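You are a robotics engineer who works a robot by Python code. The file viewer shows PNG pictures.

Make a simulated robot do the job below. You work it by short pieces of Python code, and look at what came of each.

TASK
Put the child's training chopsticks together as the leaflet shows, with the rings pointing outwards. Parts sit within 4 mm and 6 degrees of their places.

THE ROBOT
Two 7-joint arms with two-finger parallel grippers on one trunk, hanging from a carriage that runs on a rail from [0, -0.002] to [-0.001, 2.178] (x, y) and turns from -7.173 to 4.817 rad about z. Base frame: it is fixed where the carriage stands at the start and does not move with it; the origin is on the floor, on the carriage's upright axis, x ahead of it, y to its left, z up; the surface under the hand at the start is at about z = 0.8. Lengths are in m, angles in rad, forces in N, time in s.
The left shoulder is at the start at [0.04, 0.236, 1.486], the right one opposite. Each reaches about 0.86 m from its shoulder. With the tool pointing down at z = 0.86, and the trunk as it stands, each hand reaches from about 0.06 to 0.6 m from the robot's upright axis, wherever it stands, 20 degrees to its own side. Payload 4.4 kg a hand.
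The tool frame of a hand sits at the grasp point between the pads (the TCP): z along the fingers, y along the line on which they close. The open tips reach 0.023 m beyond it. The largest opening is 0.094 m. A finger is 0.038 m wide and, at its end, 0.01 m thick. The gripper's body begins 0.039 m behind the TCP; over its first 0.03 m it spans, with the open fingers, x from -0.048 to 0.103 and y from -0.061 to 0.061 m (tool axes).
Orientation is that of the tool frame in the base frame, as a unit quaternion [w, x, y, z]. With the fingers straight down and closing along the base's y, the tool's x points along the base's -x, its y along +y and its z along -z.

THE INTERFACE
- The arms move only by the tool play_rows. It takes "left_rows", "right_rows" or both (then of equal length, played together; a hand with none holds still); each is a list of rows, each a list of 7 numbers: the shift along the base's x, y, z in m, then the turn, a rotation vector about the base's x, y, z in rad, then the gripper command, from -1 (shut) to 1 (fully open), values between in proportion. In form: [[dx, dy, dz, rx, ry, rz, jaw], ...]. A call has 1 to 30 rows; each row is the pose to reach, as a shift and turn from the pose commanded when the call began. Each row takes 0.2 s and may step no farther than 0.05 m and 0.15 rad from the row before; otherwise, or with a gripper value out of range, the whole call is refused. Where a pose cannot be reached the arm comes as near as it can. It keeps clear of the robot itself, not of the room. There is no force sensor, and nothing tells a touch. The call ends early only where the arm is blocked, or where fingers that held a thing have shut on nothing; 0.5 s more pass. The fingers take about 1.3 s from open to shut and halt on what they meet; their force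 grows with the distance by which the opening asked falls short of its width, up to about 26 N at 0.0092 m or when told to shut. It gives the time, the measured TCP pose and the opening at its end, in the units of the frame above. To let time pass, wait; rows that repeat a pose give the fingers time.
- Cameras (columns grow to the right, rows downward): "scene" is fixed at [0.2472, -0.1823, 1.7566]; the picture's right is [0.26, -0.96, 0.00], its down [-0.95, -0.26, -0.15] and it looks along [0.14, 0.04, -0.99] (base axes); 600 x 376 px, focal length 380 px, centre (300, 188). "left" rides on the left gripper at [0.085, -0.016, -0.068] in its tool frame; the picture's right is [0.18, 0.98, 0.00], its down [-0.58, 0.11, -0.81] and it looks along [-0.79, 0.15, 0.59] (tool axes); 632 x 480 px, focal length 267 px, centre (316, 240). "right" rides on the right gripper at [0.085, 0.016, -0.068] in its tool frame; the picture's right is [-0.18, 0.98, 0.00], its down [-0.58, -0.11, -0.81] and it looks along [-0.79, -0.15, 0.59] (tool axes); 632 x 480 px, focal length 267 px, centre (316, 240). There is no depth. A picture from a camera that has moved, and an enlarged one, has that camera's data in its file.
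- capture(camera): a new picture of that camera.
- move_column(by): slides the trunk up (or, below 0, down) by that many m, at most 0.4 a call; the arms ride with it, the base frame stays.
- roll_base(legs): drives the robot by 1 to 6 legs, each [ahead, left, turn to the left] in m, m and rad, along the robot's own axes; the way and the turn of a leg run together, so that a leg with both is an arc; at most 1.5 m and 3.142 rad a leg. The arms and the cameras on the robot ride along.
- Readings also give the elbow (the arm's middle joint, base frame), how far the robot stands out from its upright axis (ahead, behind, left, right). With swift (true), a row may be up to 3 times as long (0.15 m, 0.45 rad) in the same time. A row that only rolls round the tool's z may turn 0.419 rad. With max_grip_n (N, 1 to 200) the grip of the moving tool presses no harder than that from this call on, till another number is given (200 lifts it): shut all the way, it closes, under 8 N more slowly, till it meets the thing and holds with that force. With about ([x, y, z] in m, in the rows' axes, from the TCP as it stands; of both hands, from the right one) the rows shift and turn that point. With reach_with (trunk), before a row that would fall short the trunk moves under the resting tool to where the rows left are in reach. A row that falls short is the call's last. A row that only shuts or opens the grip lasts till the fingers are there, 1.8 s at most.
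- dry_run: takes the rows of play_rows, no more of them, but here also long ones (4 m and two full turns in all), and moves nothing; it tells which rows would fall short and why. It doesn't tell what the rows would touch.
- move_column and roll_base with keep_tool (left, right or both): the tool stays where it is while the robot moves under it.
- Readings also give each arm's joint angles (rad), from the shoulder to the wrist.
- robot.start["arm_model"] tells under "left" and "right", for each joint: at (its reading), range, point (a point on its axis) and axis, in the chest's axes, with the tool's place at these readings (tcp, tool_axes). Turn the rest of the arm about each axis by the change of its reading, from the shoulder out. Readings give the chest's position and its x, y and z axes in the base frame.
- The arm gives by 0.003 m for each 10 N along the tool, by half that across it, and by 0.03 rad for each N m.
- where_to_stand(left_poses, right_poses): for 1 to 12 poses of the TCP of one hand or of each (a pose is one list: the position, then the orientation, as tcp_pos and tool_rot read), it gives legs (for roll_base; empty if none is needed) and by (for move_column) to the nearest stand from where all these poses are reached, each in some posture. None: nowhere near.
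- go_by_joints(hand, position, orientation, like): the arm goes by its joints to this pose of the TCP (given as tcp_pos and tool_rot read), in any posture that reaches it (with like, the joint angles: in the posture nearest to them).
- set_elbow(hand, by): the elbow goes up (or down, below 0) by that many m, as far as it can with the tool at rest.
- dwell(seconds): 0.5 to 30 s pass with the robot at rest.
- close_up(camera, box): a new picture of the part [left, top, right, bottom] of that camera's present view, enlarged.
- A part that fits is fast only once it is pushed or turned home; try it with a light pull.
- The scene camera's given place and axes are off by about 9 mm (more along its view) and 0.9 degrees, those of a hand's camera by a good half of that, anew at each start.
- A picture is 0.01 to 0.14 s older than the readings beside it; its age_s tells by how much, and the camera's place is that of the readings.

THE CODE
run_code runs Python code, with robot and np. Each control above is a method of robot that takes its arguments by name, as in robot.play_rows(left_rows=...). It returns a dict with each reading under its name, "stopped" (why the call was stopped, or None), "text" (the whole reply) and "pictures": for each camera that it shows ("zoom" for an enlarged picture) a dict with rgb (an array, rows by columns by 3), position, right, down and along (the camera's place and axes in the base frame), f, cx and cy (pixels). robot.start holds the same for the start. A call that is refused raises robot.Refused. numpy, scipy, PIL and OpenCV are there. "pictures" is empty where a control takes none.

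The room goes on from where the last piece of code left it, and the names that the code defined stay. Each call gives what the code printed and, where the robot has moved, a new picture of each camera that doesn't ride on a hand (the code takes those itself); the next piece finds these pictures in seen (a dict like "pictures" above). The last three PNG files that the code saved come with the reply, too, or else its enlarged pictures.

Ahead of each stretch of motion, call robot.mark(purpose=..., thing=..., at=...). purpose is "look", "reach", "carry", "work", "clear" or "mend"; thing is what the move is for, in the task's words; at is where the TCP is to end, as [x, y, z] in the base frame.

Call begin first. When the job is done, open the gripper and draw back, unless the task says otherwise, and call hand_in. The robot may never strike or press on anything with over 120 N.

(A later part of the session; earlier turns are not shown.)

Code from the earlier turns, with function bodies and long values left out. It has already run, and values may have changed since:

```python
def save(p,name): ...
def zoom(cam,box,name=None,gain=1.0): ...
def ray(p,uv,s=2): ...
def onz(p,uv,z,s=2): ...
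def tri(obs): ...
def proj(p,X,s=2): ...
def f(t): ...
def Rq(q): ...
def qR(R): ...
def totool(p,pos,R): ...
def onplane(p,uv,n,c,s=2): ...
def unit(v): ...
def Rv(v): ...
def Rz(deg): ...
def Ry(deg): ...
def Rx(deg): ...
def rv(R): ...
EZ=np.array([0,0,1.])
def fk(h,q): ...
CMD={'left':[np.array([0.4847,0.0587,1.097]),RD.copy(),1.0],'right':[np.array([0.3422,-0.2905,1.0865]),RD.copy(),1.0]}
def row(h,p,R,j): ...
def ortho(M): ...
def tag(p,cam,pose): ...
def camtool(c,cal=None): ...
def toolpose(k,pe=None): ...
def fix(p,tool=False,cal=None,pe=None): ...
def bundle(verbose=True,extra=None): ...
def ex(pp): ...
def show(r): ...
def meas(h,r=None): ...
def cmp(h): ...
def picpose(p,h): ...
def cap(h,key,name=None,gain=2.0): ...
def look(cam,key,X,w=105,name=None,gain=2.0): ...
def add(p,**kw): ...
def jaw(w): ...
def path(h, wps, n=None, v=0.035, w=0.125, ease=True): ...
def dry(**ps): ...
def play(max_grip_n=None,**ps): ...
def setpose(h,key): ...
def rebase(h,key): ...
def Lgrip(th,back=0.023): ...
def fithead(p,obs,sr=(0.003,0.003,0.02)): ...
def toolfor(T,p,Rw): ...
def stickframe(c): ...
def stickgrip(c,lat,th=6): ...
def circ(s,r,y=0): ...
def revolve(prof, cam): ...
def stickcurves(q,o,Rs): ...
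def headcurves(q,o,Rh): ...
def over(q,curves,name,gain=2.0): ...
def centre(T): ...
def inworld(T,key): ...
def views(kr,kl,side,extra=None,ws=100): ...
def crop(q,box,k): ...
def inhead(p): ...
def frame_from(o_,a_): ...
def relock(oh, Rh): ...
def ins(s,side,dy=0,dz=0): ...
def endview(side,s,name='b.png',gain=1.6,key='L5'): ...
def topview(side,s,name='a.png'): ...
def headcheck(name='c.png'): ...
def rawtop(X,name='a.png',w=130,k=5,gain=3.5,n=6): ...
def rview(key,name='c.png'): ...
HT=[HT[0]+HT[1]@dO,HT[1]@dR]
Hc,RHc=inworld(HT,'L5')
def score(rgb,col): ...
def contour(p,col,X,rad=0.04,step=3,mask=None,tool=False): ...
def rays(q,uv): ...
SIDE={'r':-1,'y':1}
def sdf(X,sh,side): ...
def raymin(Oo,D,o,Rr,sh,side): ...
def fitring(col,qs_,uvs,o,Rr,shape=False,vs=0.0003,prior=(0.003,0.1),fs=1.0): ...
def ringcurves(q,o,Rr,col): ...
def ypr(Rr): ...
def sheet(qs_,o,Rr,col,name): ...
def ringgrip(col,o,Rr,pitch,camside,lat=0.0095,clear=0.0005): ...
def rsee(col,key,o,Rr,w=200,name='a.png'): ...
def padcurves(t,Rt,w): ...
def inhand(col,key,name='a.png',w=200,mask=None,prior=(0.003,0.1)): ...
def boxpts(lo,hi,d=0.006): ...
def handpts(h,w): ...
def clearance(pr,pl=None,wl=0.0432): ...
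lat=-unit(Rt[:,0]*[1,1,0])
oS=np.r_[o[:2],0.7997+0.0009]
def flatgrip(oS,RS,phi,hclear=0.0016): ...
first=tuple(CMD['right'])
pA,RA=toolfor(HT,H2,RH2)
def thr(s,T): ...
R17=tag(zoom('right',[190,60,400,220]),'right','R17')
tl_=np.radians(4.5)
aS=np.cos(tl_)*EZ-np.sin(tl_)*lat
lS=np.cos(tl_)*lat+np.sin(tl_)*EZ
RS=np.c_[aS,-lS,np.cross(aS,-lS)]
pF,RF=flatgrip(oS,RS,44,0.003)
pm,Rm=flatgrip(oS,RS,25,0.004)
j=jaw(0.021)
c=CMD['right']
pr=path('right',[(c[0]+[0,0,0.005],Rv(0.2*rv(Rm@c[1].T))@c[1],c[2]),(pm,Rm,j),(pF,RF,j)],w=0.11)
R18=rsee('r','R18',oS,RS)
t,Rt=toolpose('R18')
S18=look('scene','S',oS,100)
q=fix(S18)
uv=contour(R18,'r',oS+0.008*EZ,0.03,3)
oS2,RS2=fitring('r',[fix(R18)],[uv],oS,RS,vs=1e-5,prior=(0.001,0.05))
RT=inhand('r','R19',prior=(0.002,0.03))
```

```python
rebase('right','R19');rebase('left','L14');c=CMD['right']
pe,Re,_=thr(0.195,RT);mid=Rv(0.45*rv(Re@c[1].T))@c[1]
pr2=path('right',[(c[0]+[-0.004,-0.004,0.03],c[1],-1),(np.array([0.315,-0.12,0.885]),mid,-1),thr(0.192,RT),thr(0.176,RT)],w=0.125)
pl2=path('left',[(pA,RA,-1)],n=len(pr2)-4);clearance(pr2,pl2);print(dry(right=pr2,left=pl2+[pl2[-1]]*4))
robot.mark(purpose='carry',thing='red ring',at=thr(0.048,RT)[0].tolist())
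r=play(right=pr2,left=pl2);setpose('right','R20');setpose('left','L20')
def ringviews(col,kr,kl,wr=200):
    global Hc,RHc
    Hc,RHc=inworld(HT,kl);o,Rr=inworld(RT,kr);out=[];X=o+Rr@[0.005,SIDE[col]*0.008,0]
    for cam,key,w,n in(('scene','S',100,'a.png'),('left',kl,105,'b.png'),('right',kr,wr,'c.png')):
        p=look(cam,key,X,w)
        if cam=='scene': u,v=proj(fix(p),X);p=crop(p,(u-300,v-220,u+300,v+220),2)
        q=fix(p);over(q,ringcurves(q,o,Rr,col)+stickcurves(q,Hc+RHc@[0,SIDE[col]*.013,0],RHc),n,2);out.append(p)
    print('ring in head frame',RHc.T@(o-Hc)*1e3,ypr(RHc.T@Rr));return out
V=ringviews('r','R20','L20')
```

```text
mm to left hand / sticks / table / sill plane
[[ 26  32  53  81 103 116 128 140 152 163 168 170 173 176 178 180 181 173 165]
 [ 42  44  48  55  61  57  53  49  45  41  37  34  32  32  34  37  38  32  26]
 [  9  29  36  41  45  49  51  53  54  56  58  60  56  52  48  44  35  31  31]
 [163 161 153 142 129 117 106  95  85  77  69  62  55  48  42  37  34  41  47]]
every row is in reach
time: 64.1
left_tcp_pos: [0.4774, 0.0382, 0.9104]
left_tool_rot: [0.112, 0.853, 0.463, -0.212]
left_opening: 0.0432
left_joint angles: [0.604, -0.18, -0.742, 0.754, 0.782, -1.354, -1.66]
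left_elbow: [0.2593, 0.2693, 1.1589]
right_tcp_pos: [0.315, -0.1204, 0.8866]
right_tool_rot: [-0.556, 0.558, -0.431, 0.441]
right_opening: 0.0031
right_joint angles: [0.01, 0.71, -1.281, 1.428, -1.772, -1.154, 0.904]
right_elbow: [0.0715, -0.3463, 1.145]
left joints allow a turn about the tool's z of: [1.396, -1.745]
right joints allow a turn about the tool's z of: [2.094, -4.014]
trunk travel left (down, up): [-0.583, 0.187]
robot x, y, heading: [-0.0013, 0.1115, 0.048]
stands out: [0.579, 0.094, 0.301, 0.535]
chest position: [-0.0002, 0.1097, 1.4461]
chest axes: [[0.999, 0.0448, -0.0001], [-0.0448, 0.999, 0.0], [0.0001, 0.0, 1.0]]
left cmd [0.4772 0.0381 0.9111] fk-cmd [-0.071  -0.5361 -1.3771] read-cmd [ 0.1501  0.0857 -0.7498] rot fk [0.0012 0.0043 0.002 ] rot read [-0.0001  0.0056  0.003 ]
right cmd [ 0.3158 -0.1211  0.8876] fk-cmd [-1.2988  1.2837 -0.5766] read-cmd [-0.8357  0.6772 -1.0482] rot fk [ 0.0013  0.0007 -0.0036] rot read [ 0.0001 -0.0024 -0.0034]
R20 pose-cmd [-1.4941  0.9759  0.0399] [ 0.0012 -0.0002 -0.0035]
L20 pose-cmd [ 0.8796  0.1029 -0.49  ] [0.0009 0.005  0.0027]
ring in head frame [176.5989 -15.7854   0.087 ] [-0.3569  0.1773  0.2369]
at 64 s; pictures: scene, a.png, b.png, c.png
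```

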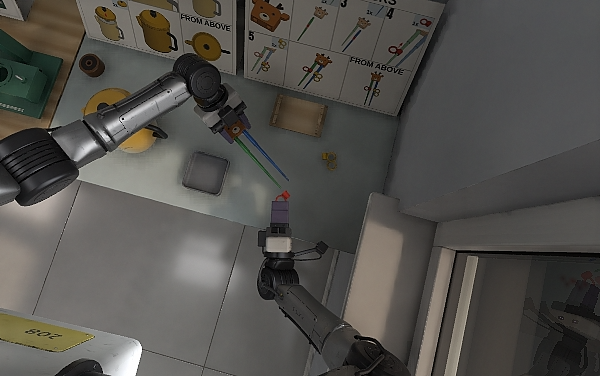

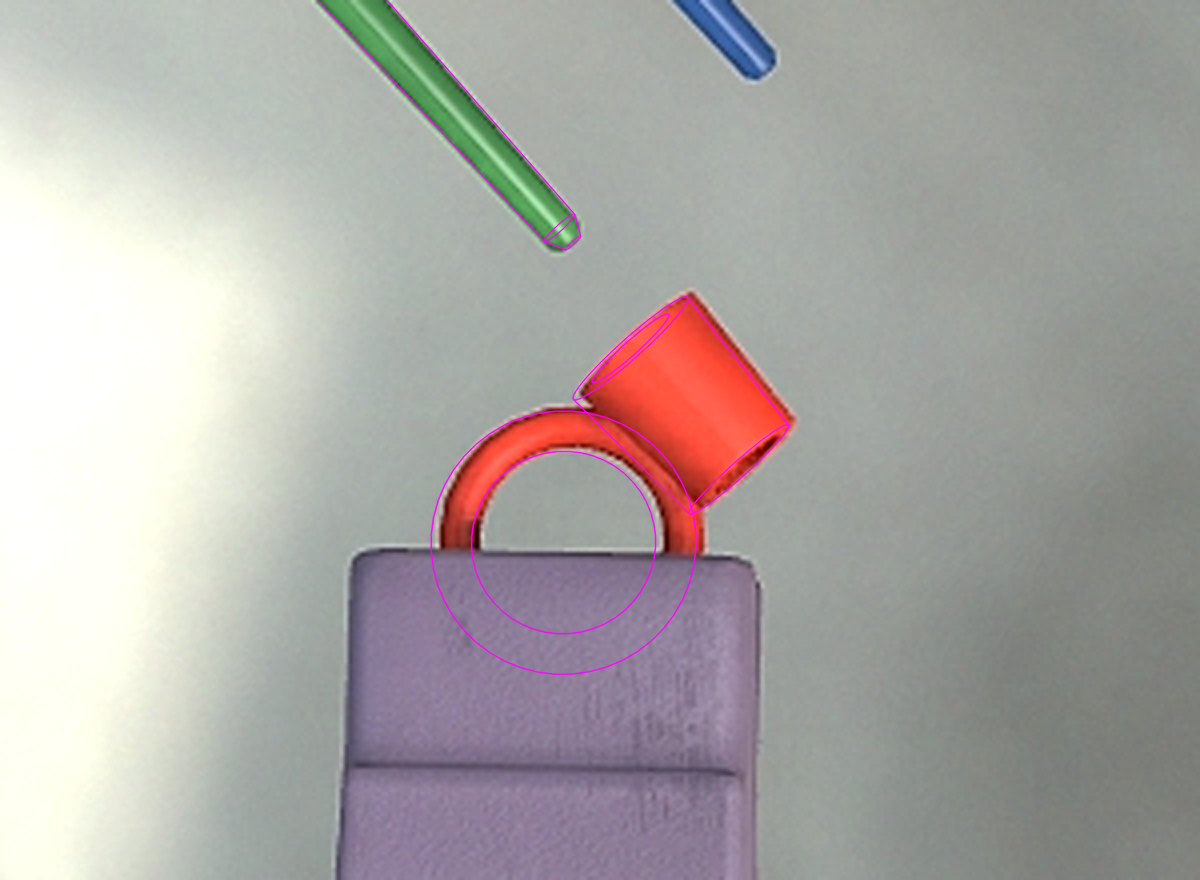

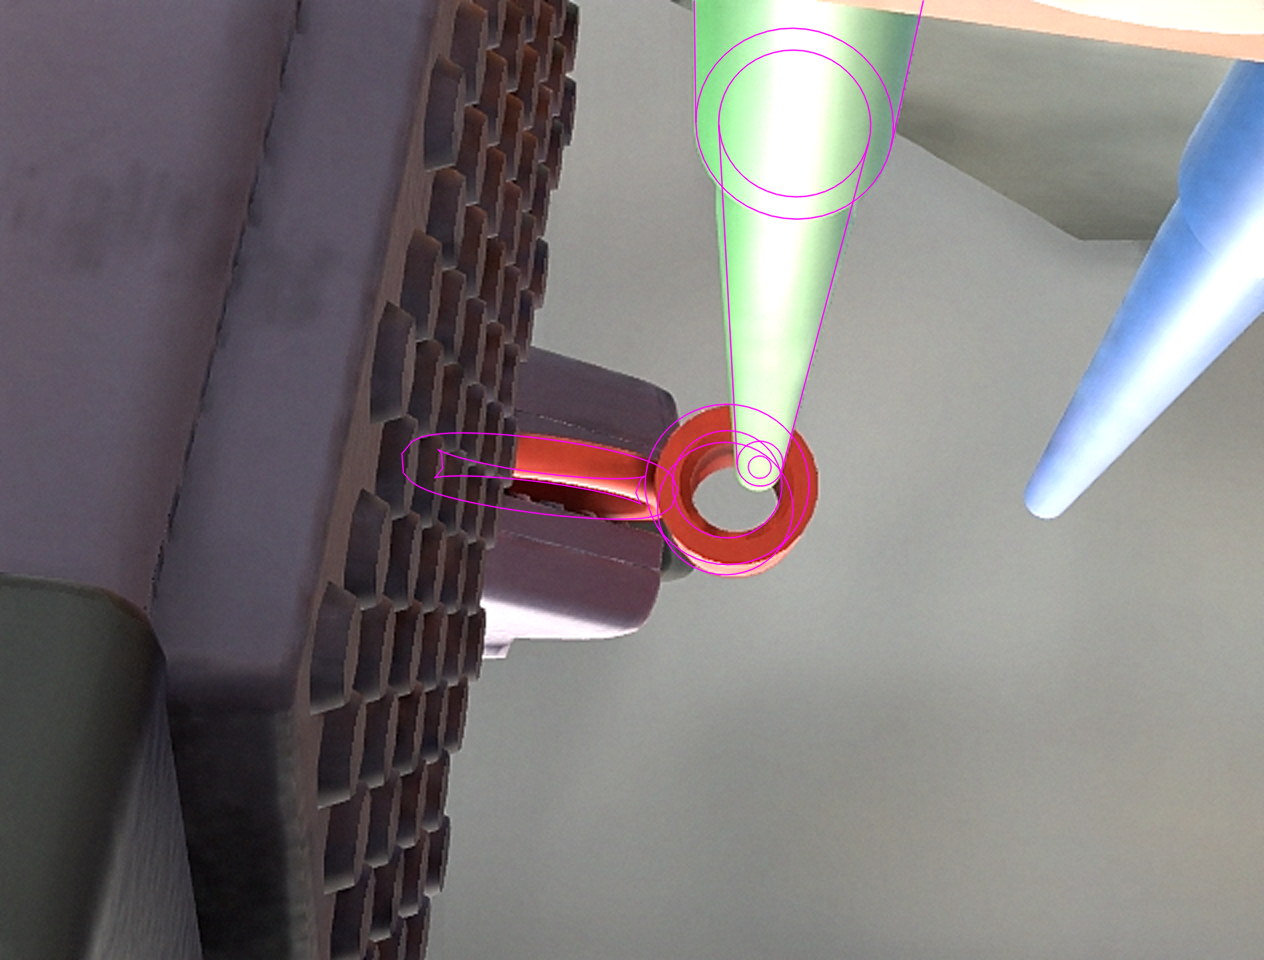

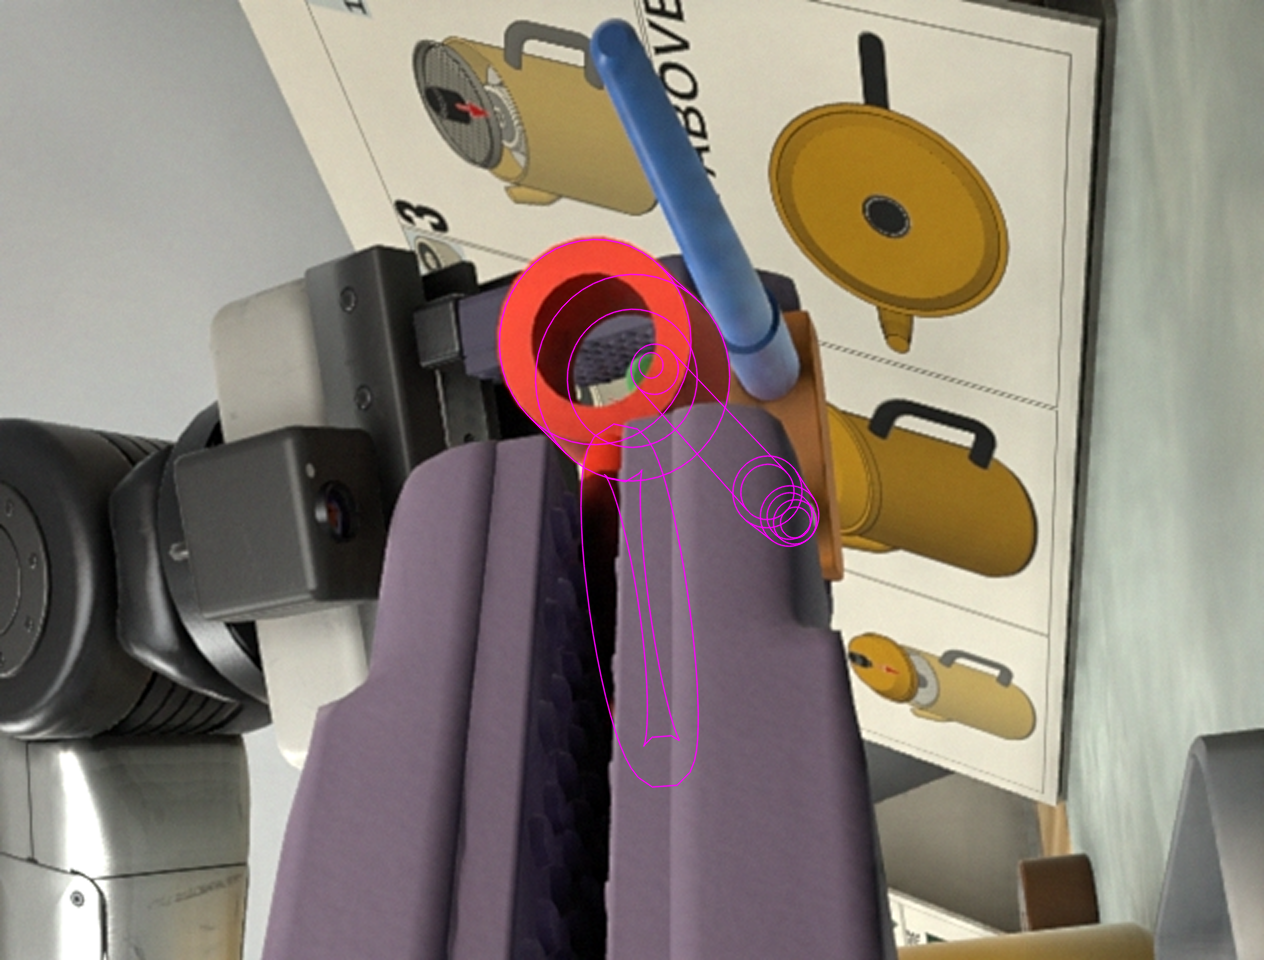

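```python
def relfit(col,V,kr,masks=(None,None),use=(0,1),show_=True):
    o,Rr=inworld(RT,kr);X=o+Rr@[0.010 if col=='r' else 0.02,SIDE[col]*0.011,0]
    qq=[fix(V[i]) for i in use];uvs=[contour(V[i],col,X,0.02 if col=='r' else 0.033,3,m) for i,m in zip(use,masks)]
    o,Rr=fitring(col,qq,uvs,o,Rr,vs=0.0002,prior=(0.002,0.03));oh,Rh=RHc.T@(o-Hc),RHc.T@Rr;print('fit',oh*1e3,ypr(Rh));return oh,Rh
oh,Rh=relfit('r',V,'R20',(lambda u,v:v<540,lambda u,v:u>525 and not(725<u<800 and v<500)))
STc=relock(oh,Rh)
if abs(oh[1]+0.0149)<0.0007 and abs(oh[2])<0.001 and np.abs(ypr(Rh)).max()<2.5:
    robot.mark(purpose='work',thing='red ring',at=ins(0.048,-1)[0].tolist())
    pr=[ins(s,-1) for s in(0.173,0.168,0.161,0.152,0.140,0.126,0.112,0.10,0.094)];print(dry(right=pr))
    r=play(right=pr);setpose('right','R21');V=ringviews('r','R21','L20')
```

```text
median res mm 0.038467580289671226 view shifts [ 0.0184 -0.0299 -0.0252  0.0116] moved [ 0.6135 -0.4852 -0.0167] [ 1.1727 -0.1914  0.4735]
fit [176.6737 -15.0068   0.0738] [ 0.1138 -0.0209  1.4103]
every row is in reach
time: 66.3
left_tcp_pos: [0.4776, 0.038, 0.9105]
left_tool_rot: [0.112, 0.853, 0.463, -0.212]
left_opening: 0.0432
left_joint angles: [0.604, -0.18, -0.742, 0.754, 0.782, -1.354, -1.66]
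left_elbow: [0.2593, 0.2693, 1.1589]
right_tcp_pos: [0.3608, -0.0526, 0.8883]
right_tool_rot: [-0.553, 0.559, -0.44, 0.432]
right_opening: 0.0031
right_joint angles: [0.08, 0.576, -1.251, 1.396, -1.705, -1.049, 0.803]
right_elbow: [0.093, -0.3004, 1.12]
right joints allow a turn about the tool's z of: [2.094, -3.84]
trunk travel left (down, up): [-0.583, 0.187]
robot x, y, heading: [-0.0013, 0.1115, 0.048]
stands out: [0.579, 0.094, 0.301, 0.494]
chest position: [-0.0001, 0.1096, 1.4461]
chest axes: [[0.999, 0.0447, 0.0001], [-0.0447, 0.999, 0.0], [-0.0001, 0.0, 1.0]]
left cmd [0.4772 0.0381 0.9111] fk-cmd [ 0.129  -0.6814 -1.282 ] read-cmd [ 0.3501 -0.1143 -0.6498] rot fk [0.0012 0.0041 0.0019] rot read [-0.0001  0.0056  0.003 ]
right cmd [ 0.3624 -0.0526  0.8882] fk-cmd [-2.0769 -0.3454 -0.5985] read-cmd [-1.5504  0.0168  0.0505] rot fk [-0.0009  0.0028 -0.0027] rot read [-0.0023  0.0007 -0.0032]
R21 pose-cmd [-2.2896 -0.101   0.1827] [-0.0004  0.0022 -0.0029]
ring in head frame [ 95.2434 -13.8811   0.0154] [-0.4419  0.0413 -1.2387]
at 66 s; pictures: scene, a.png, b.png, c.png
```

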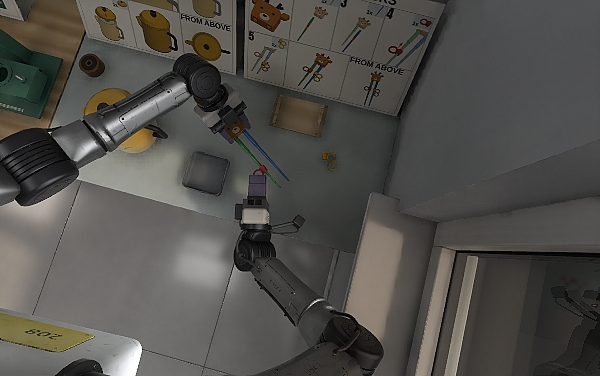

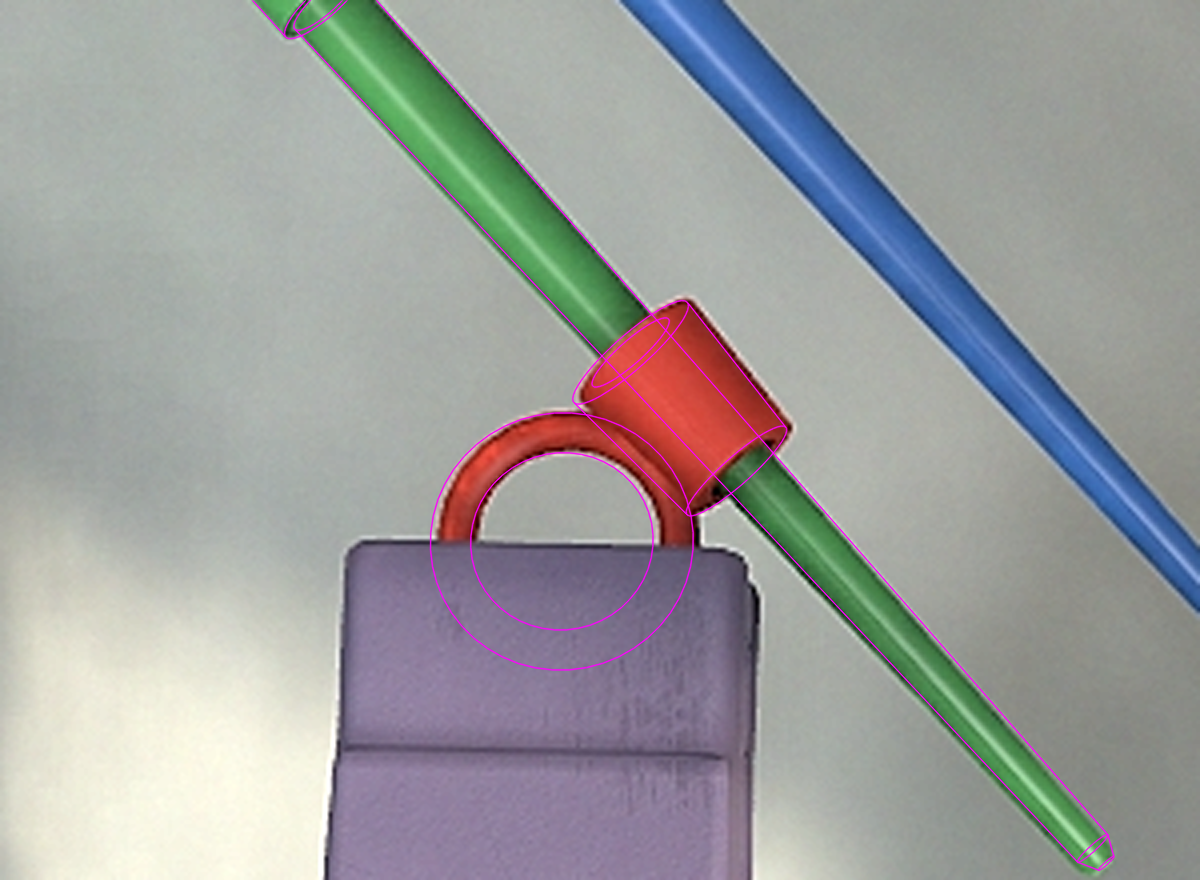

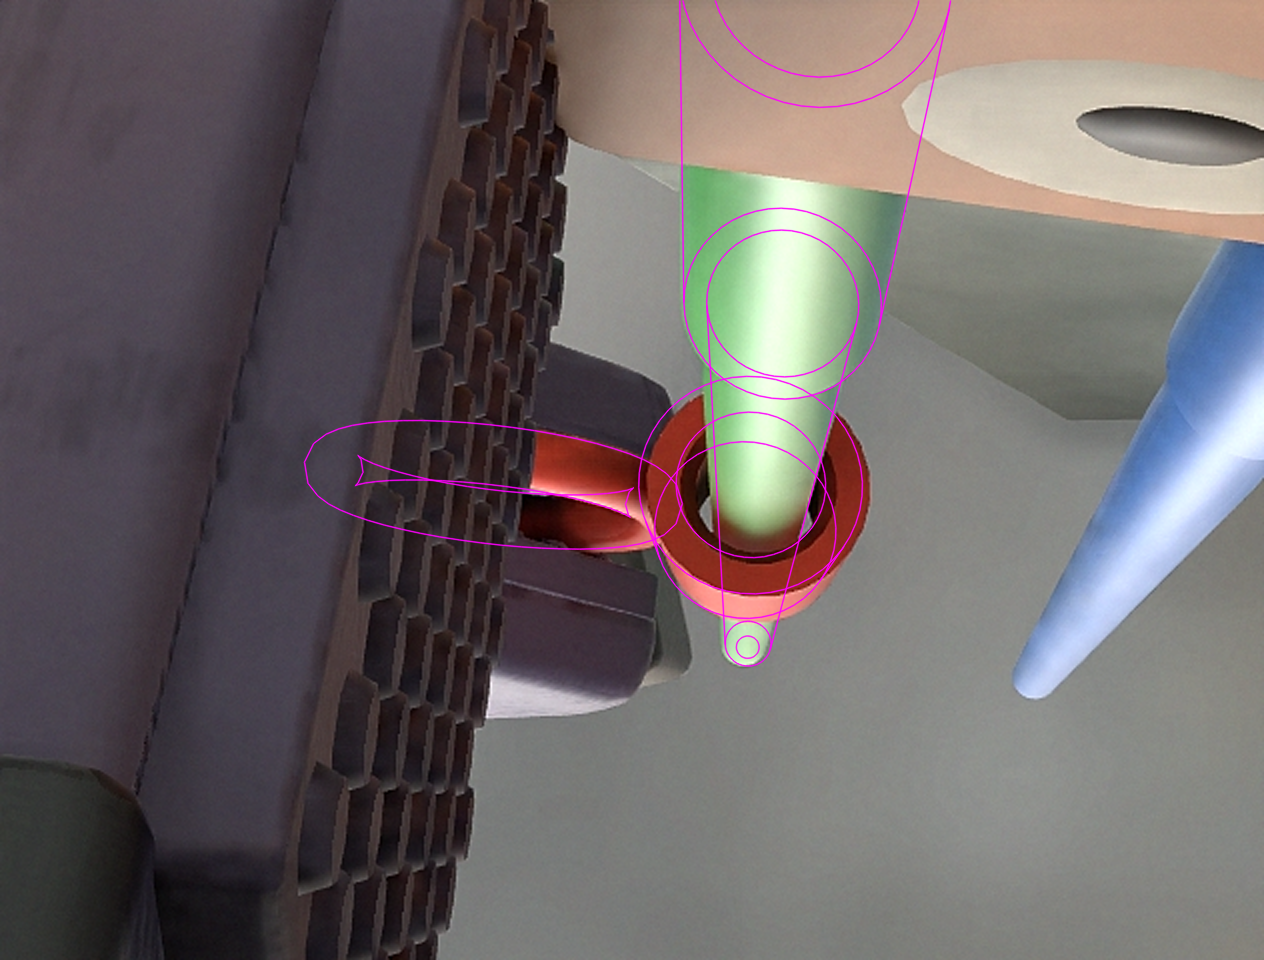

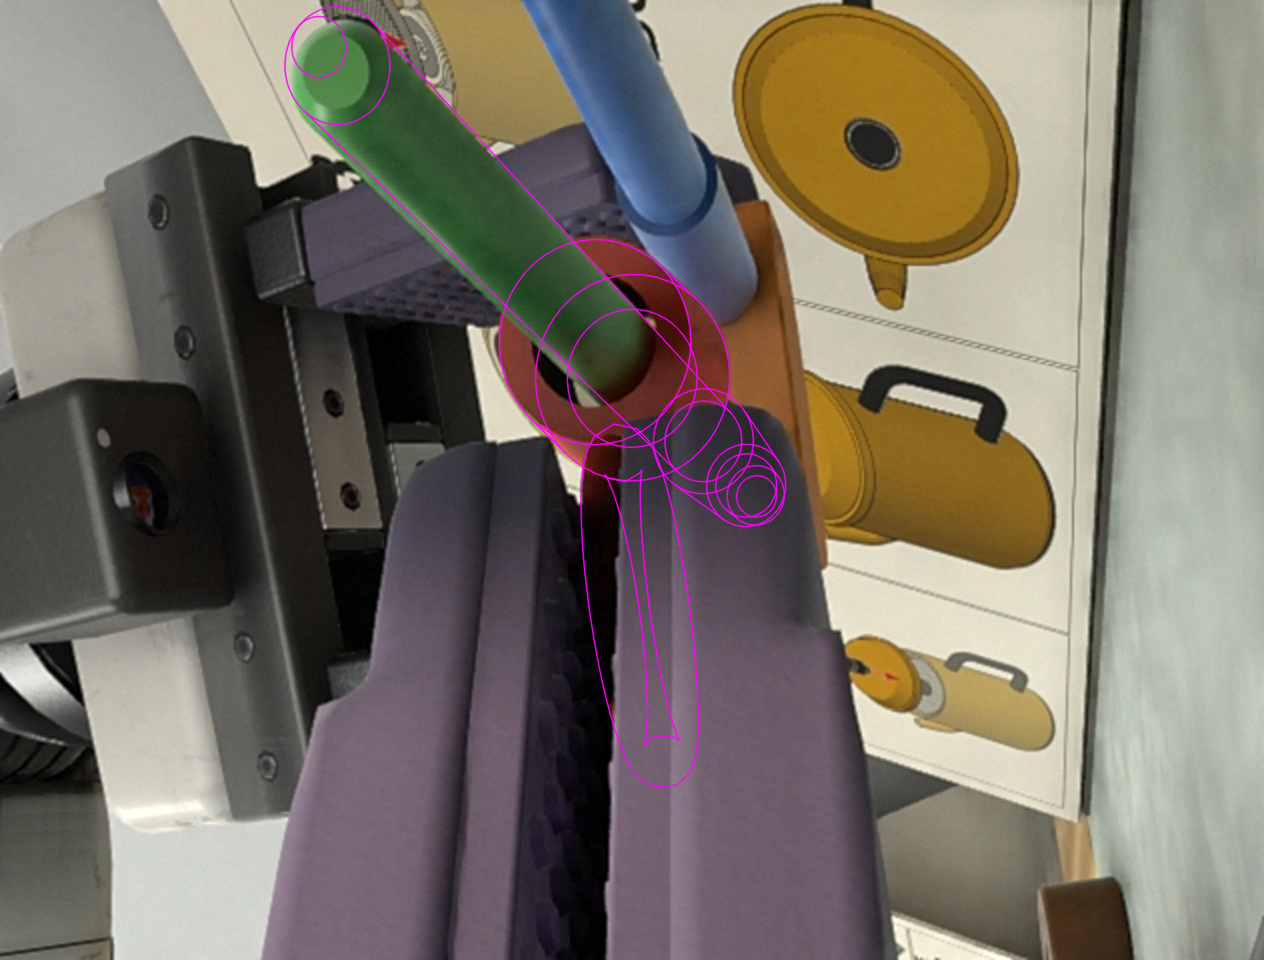

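```python
t,Rt=toolpose('R21');print('pad normal in head frame',RHc.T@Rt[:,1])
robot.mark(purpose='work',thing='red ring',at=ins(0.045,-1)[0].tolist())
pr=[ins(s,-1,0.0003) for s in(0.088,0.078,0.068,0.060,0.054,0.050,0.047,0.045)]
r=play(right=pr);setpose('right','R22');setpose('left','L22');keep=(Hc,RHc);V=ringviews('r','R22','L22');Hc,RHc=keep
qs=rawtop(Hc+RHc@[0.052,-0.018,0],'c.png',gain=2.2)
```

```text
pad normal in head frame [ 0.0046 -0.0097 -0.9999]
time: 68.1
left_tcp_pos: [0.478, 0.0389, 0.909]
left_tool_rot: [0.111, 0.854, 0.463, -0.209]
left_opening: 0.0432
left_joint angles: [0.606, -0.178, -0.742, 0.756, 0.78, -1.353, -1.66]
left_elbow: [0.2607, 0.2686, 1.1614]
right_tcp_pos: [0.3892, -0.0117, 0.8869]
right_tool_rot: [-0.554, 0.558, -0.441, 0.433]
right_opening: 0.0031
right_joint angles: [0.143, 0.482, -1.264, 1.33, -1.665, -1.026, 0.759]
right_elbow: [0.1145, -0.2639, 1.105]
right joints allow a turn about the tool's z of: [2.094, -3.84]
trunk travel left (down, up): [-0.583, 0.187]
robot x, y, heading: [-0.0013, 0.1115, 0.048]
stands out: [0.58, 0.094, 0.301, 0.462]
chest position: [-0.0002, 0.1096, 1.446]
chest axes: [[0.999, 0.0448, 0.0], [-0.0448, 0.999, 0.0], [0.0, 0.0, 1.0]]
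left cmd [0.4772 0.0381 0.9111] fk-cmd [ 1.8821  0.5581 -0.6468] read-cmd [ 0.7501  0.7857 -2.1498] rot fk [ 0.0029 -0.0011  0.0026] rot read [0.0046 0.001  0.0023]
right cmd [ 0.3892 -0.0116  0.8882] fk-cmd [-0.5773 -1.1722 -1.3347] read-cmd [ 0.0224 -0.0878 -1.2517] rot fk [-0.0011 -0.0007 -0.0056] rot read [-0.0001 -0.001  -0.0054]
R22 pose-cmd [-0.8381 -0.4518 -1.1726] [-0.0001 -0.0004 -0.0047]
L22 pose-cmd [ 1.89    1.4333 -1.2856] [0.0041 0.0001 0.0028]
ring in head frame [ 47.6028 -12.3085  -0.0464] [-0.5504 -0.1737 -1.2562]
at 68 s; pictures: scene, a.png, b.png, c.png
```

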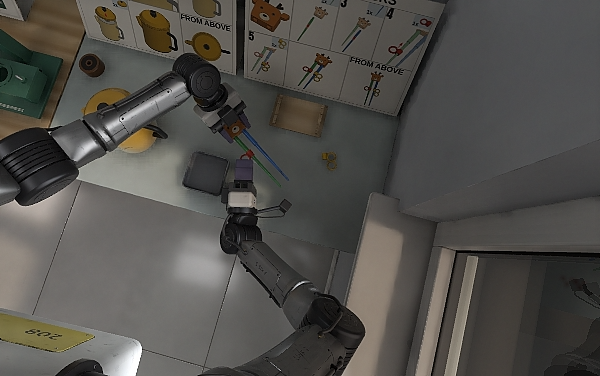

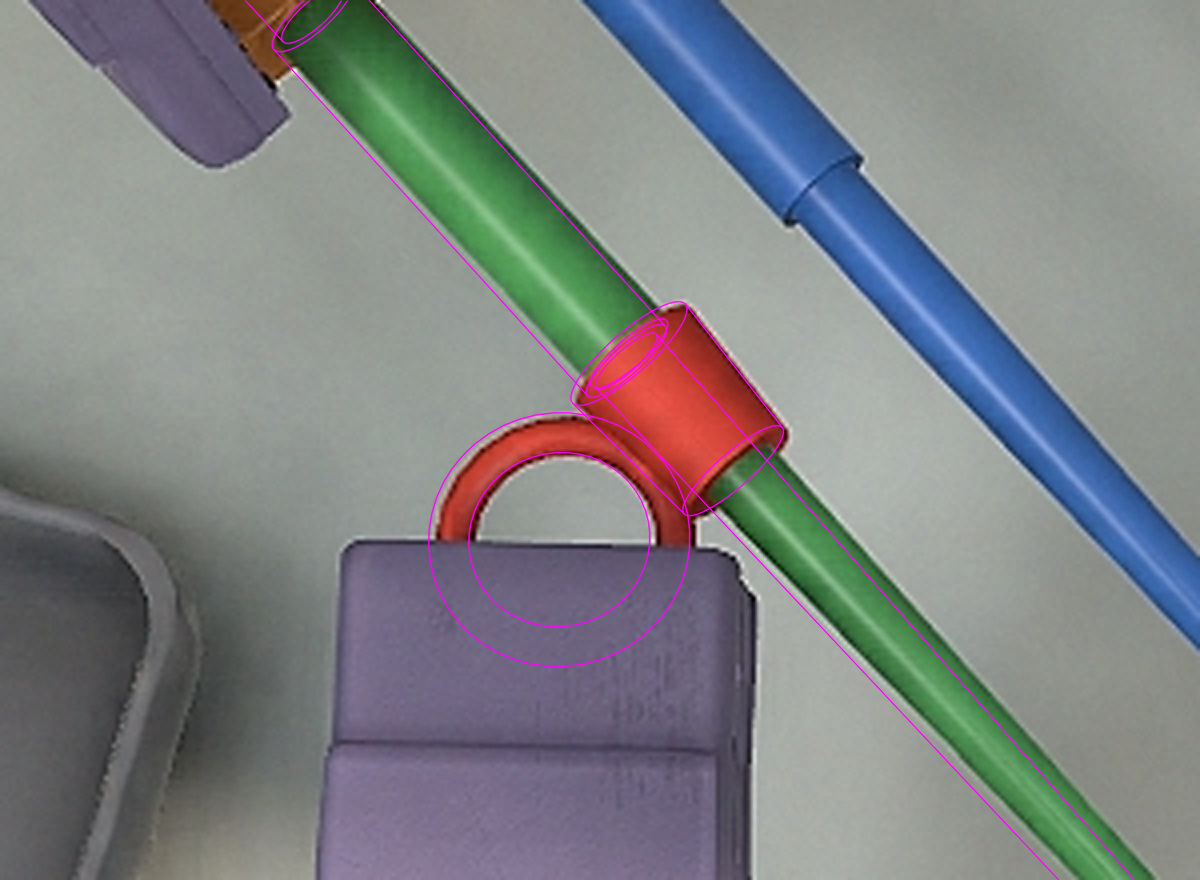

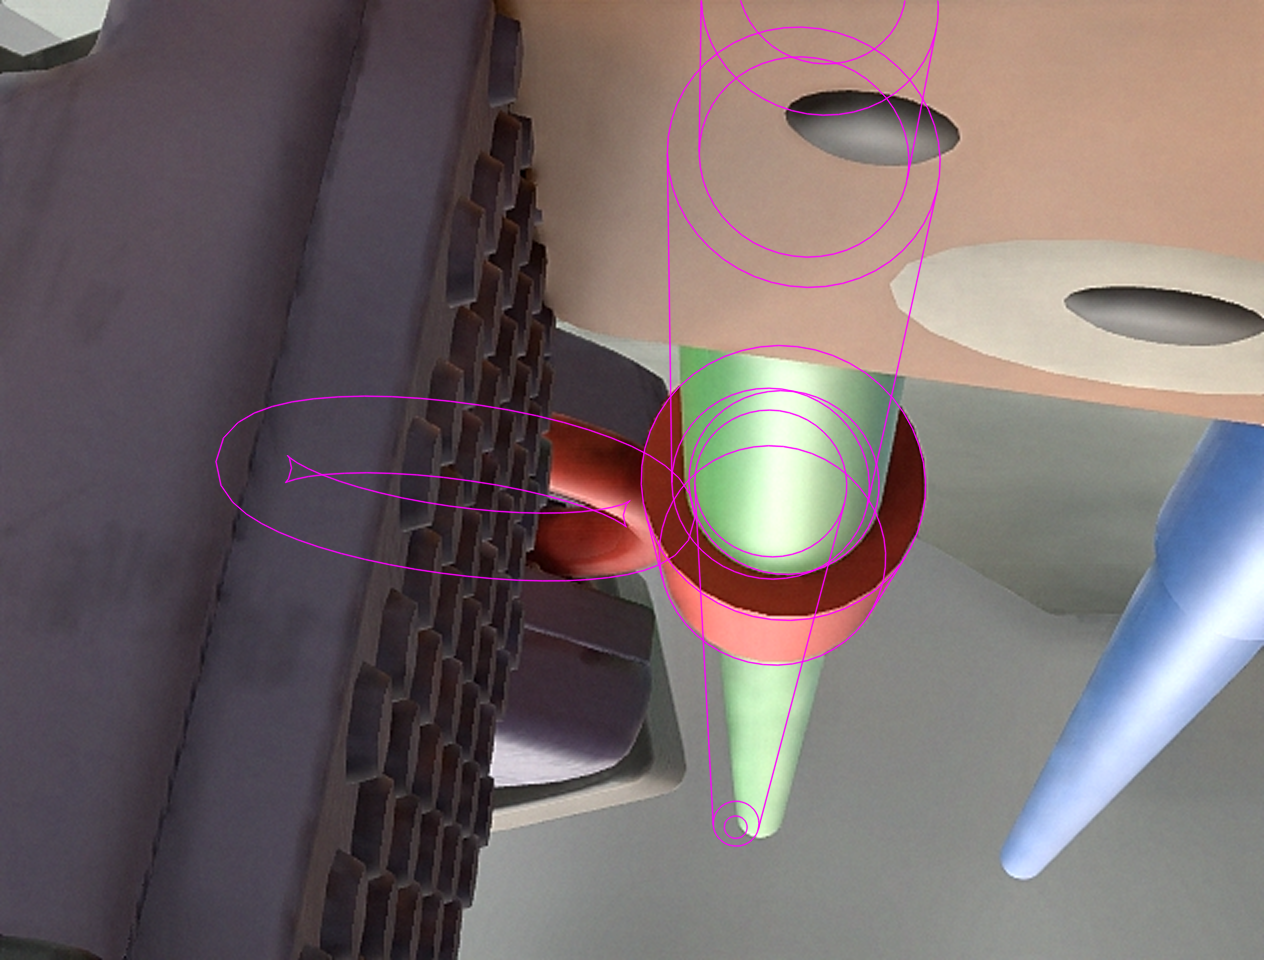

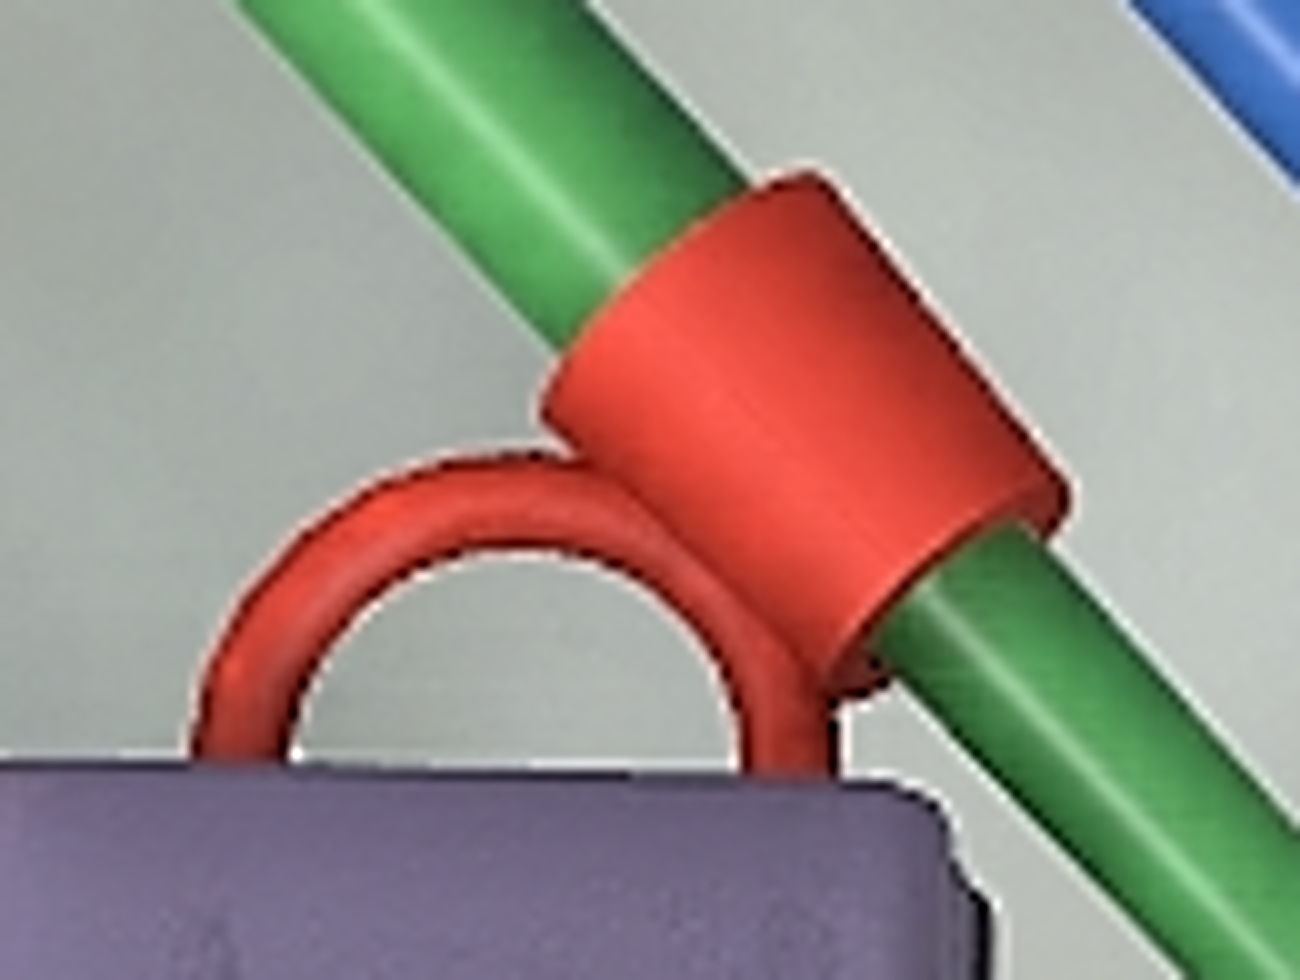

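```python
robot.mark(purpose='work',thing='red ring',at=ins(0.0415,-1)[0].tolist())
r=play(right=[ins(0.043,-1,-0.0005),ins(0.0412,-1,-0.0007)]);setpose('right','R23');setpose('left','L23');keep=(Hc,RHc);V=ringviews('r','R23','L23');Hc,RHc=keep
qs=rawtop(Hc+RHc@[0.052,-0.018,0],'c.png',gain=2.2)
```

```text
time: 68.8
left_tcp_pos: [0.4779, 0.0403, 0.9096]
left_tool_rot: [0.111, 0.854, 0.464, -0.207]
left_opening: 0.0432
left_joint angles: [0.606, -0.176, -0.744, 0.756, 0.778, -1.354, -1.66]
left_elbow: [0.2597, 0.2729, 1.1584]
right_tcp_pos: [0.388, -0.0098, 0.8864]
right_tool_rot: [-0.553, 0.557, -0.442, 0.434]
right_opening: 0.0031
right_joint angles: [0.143, 0.475, -1.264, 1.325, -1.663, -1.028, 0.756]
right_elbow: [0.1136, -0.2624, 1.1062]
right joints allow a turn about the tool's z of: [2.094, -3.84]
trunk travel left (down, up): [-0.583, 0.187]
robot x, y, heading: [-0.0013, 0.1115, 0.048]
stands out: [0.58, 0.094, 0.301, 0.46]
chest position: [-0.0002, 0.1097, 1.4461]
chest axes: [[0.999, 0.0448, 0.0], [-0.0448, 0.999, 0.0001], [0.0, -0.0001, 1.0]]
left cmd [0.4772 0.0381 0.9111] fk-cmd [ 1.8436  2.3127 -1.4402] read-cmd [ 0.6501  2.1857 -1.5498] rot fk [ 0.0078 -0.0016  0.0011] rot read [ 0.0069 -0.0022  0.0045]
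right cmd [ 0.3904 -0.0079  0.8881] fk-cmd [-1.8832 -2.3483 -2.0596] read-cmd [-2.3984 -1.9228 -1.7489] rot fk [-0.0006  0.0002 -0.0085] rot read [-0.0001 -0.001  -0.0094]
R23 pose-cmd [-2.3888 -2.0142 -1.8939] [ 0.0001 -0.0003 -0.0087]
L23 pose-cmd [ 1.5252  2.5725 -1.1095] [ 0.0077 -0.0016  0.0025]
ring in head frame [ 46.9612 -12.6899  -0.7088] [-0.7608 -0.3896 -1.2307]
at 69 s; pictures: scene, a.png, b.png, c.png
```

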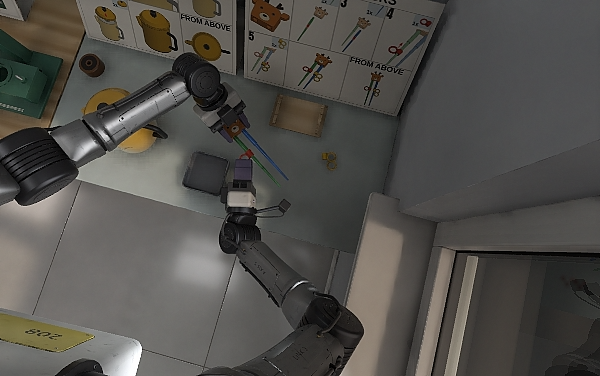

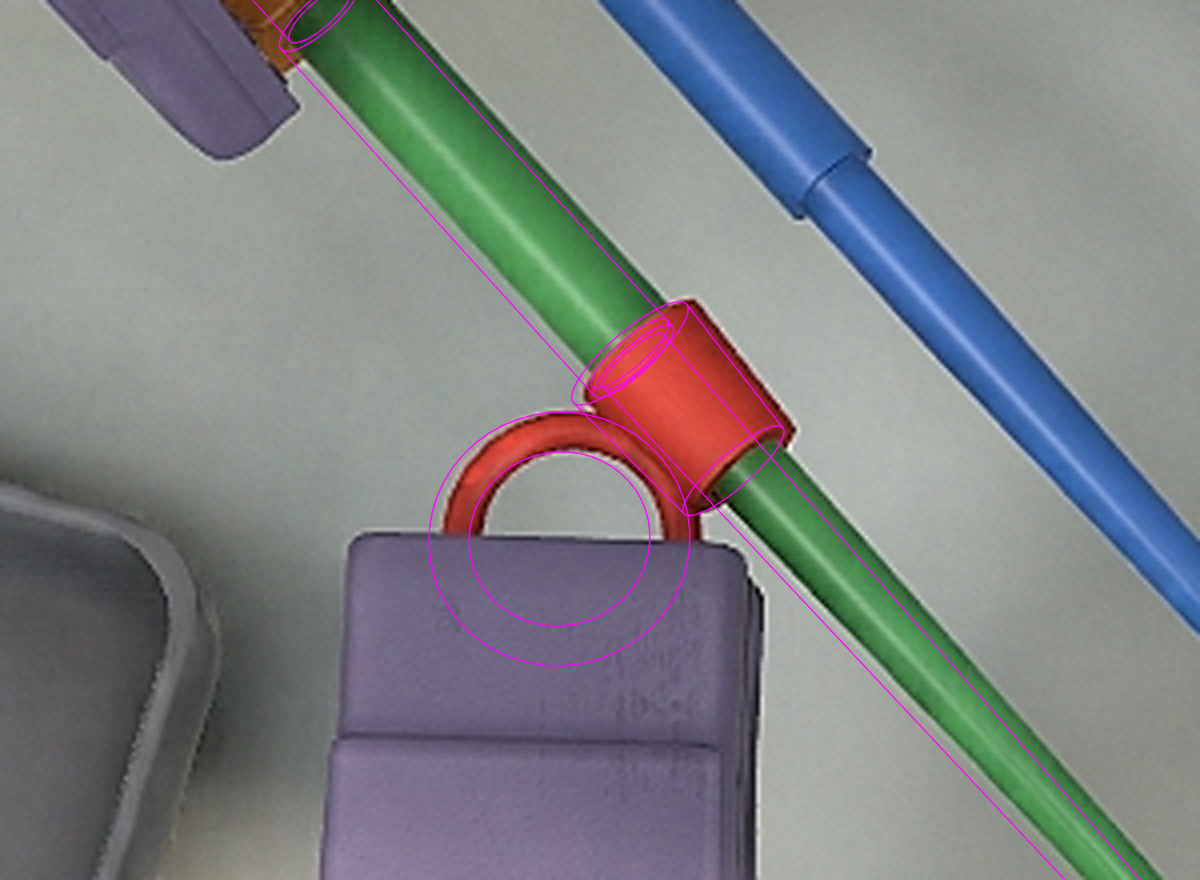

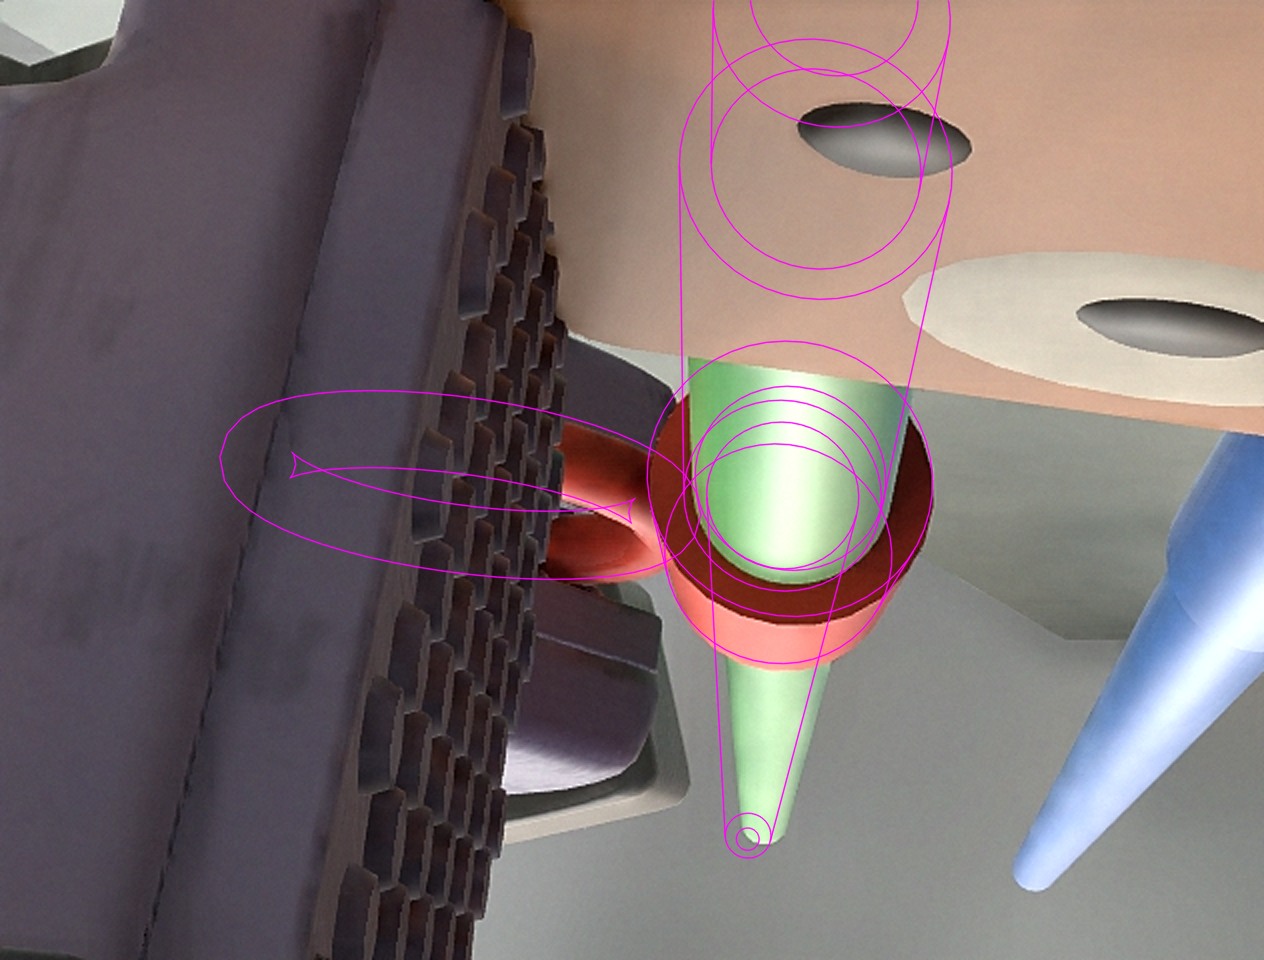

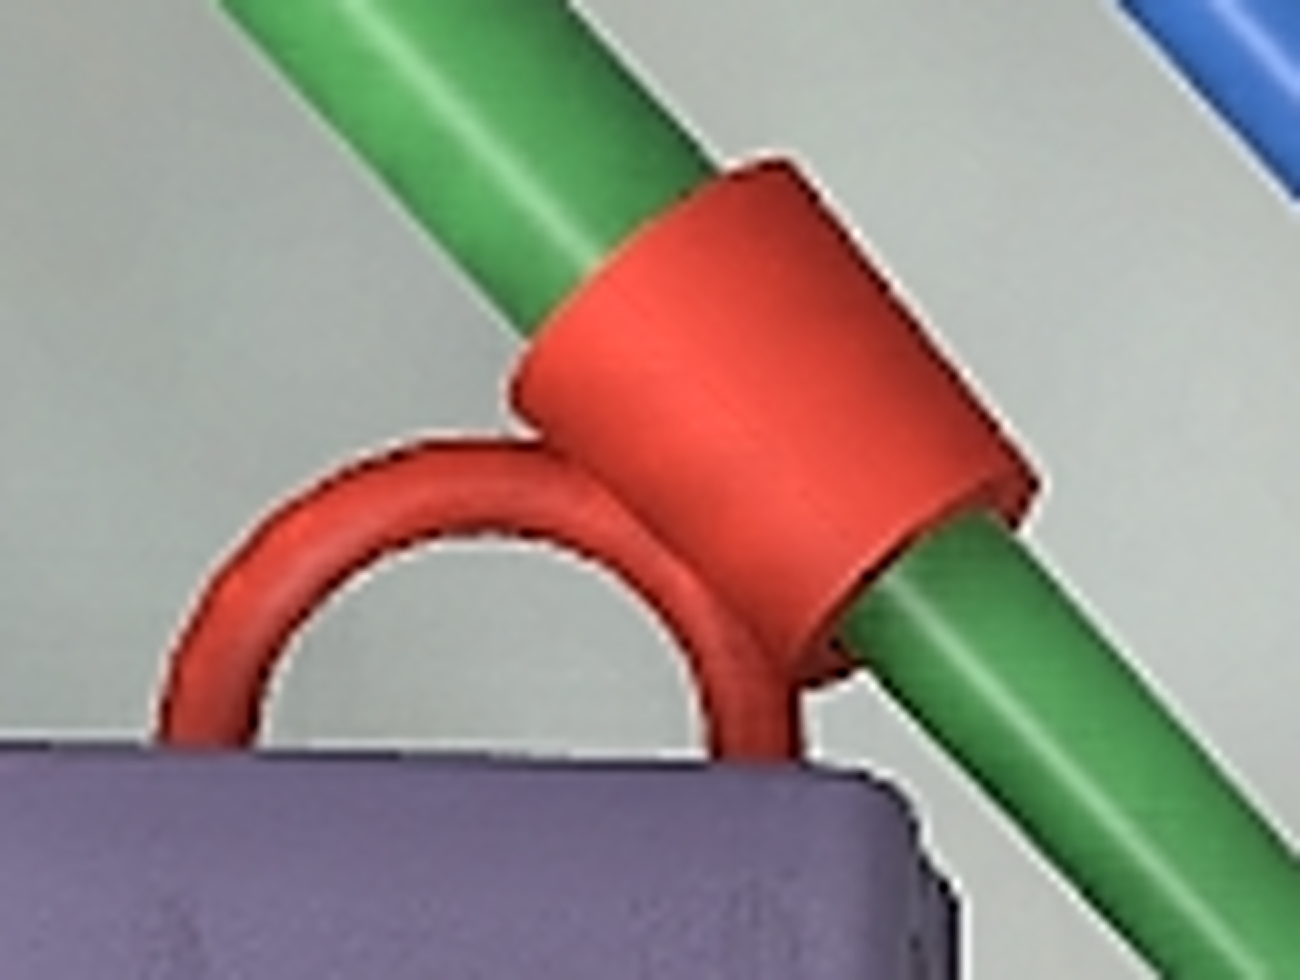

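```python
robot.mark(purpose='work',thing='red ring',at=ins(0.050,-1)[0].tolist())
r=play(right=[ins(0.046,-1,-0.0005),ins(0.0503,-1,-0.0003)]);setpose('right','R24');setpose('left','L24');keep=(Hc,RHc);V=ringviews('r','R24','L24');Hc,RHc=keep
qs=rawtop(Hc+RHc@[0.052,-0.018,0],'c.png',gain=2.2)
```

```text
time: 69.5
left_tcp_pos: [0.4767, 0.0361, 0.9108]
left_tool_rot: [0.112, 0.853, 0.464, -0.212]
left_opening: 0.0432
left_joint angles: [0.604, -0.182, -0.742, 0.754, 0.784, -1.353, -1.658]
left_elbow: [0.2589, 0.2685, 1.1625]
right_tcp_pos: [0.3856, -0.0145, 0.8878]
right_tool_rot: [-0.555, 0.56, -0.439, 0.43]
right_opening: 0.0031
right_joint angles: [0.14, 0.492, -1.265, 1.339, -1.669, -1.023, 0.763]
right_elbow: [0.1113, -0.2698, 1.1049]
right joints allow a turn about the tool's z of: [2.094, -3.84]
trunk travel left (down, up): [-0.583, 0.187]
robot x, y, heading: [-0.0013, 0.1115, 0.048]
stands out: [0.578, 0.094, 0.301, 0.465]
chest position: [-0.0002, 0.1095, 1.446]
chest axes: [[0.999, 0.0448, -0.0001], [-0.0448, 0.999, -0.0001], [0.0001, 0.0001, 1.0]]
left cmd [0.4772 0.0381 0.9111] fk-cmd [-0.3674 -2.5064 -0.7881] read-cmd [-0.5499 -2.0143 -0.3498] rot fk [-0.0021  0.0053  0.0035] rot read [0.0003 0.0059 0.0047]
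right cmd [ 0.3858 -0.0157  0.8882] fk-cmd [ 0.7591  0.1599 -0.7293] read-cmd [-0.1991  1.2396 -0.3649] rot fk [-0.0009  0.0005  0.0009] rot read [-0.0003  0.0009  0.0027]
R24 pose-cmd [ 0.0126  1.2242 -0.5898] [-0.0006  0.0014  0.0013]
L24 pose-cmd [-0.0223 -1.4823 -0.3909] [-0.0016  0.005   0.0039]
ring in head frame [ 47.1403 -13.2945  -0.919 ] [-0.2671  0.1743 -1.2673]
at 69 s; pictures: scene, a.png, b.png, c.png
```

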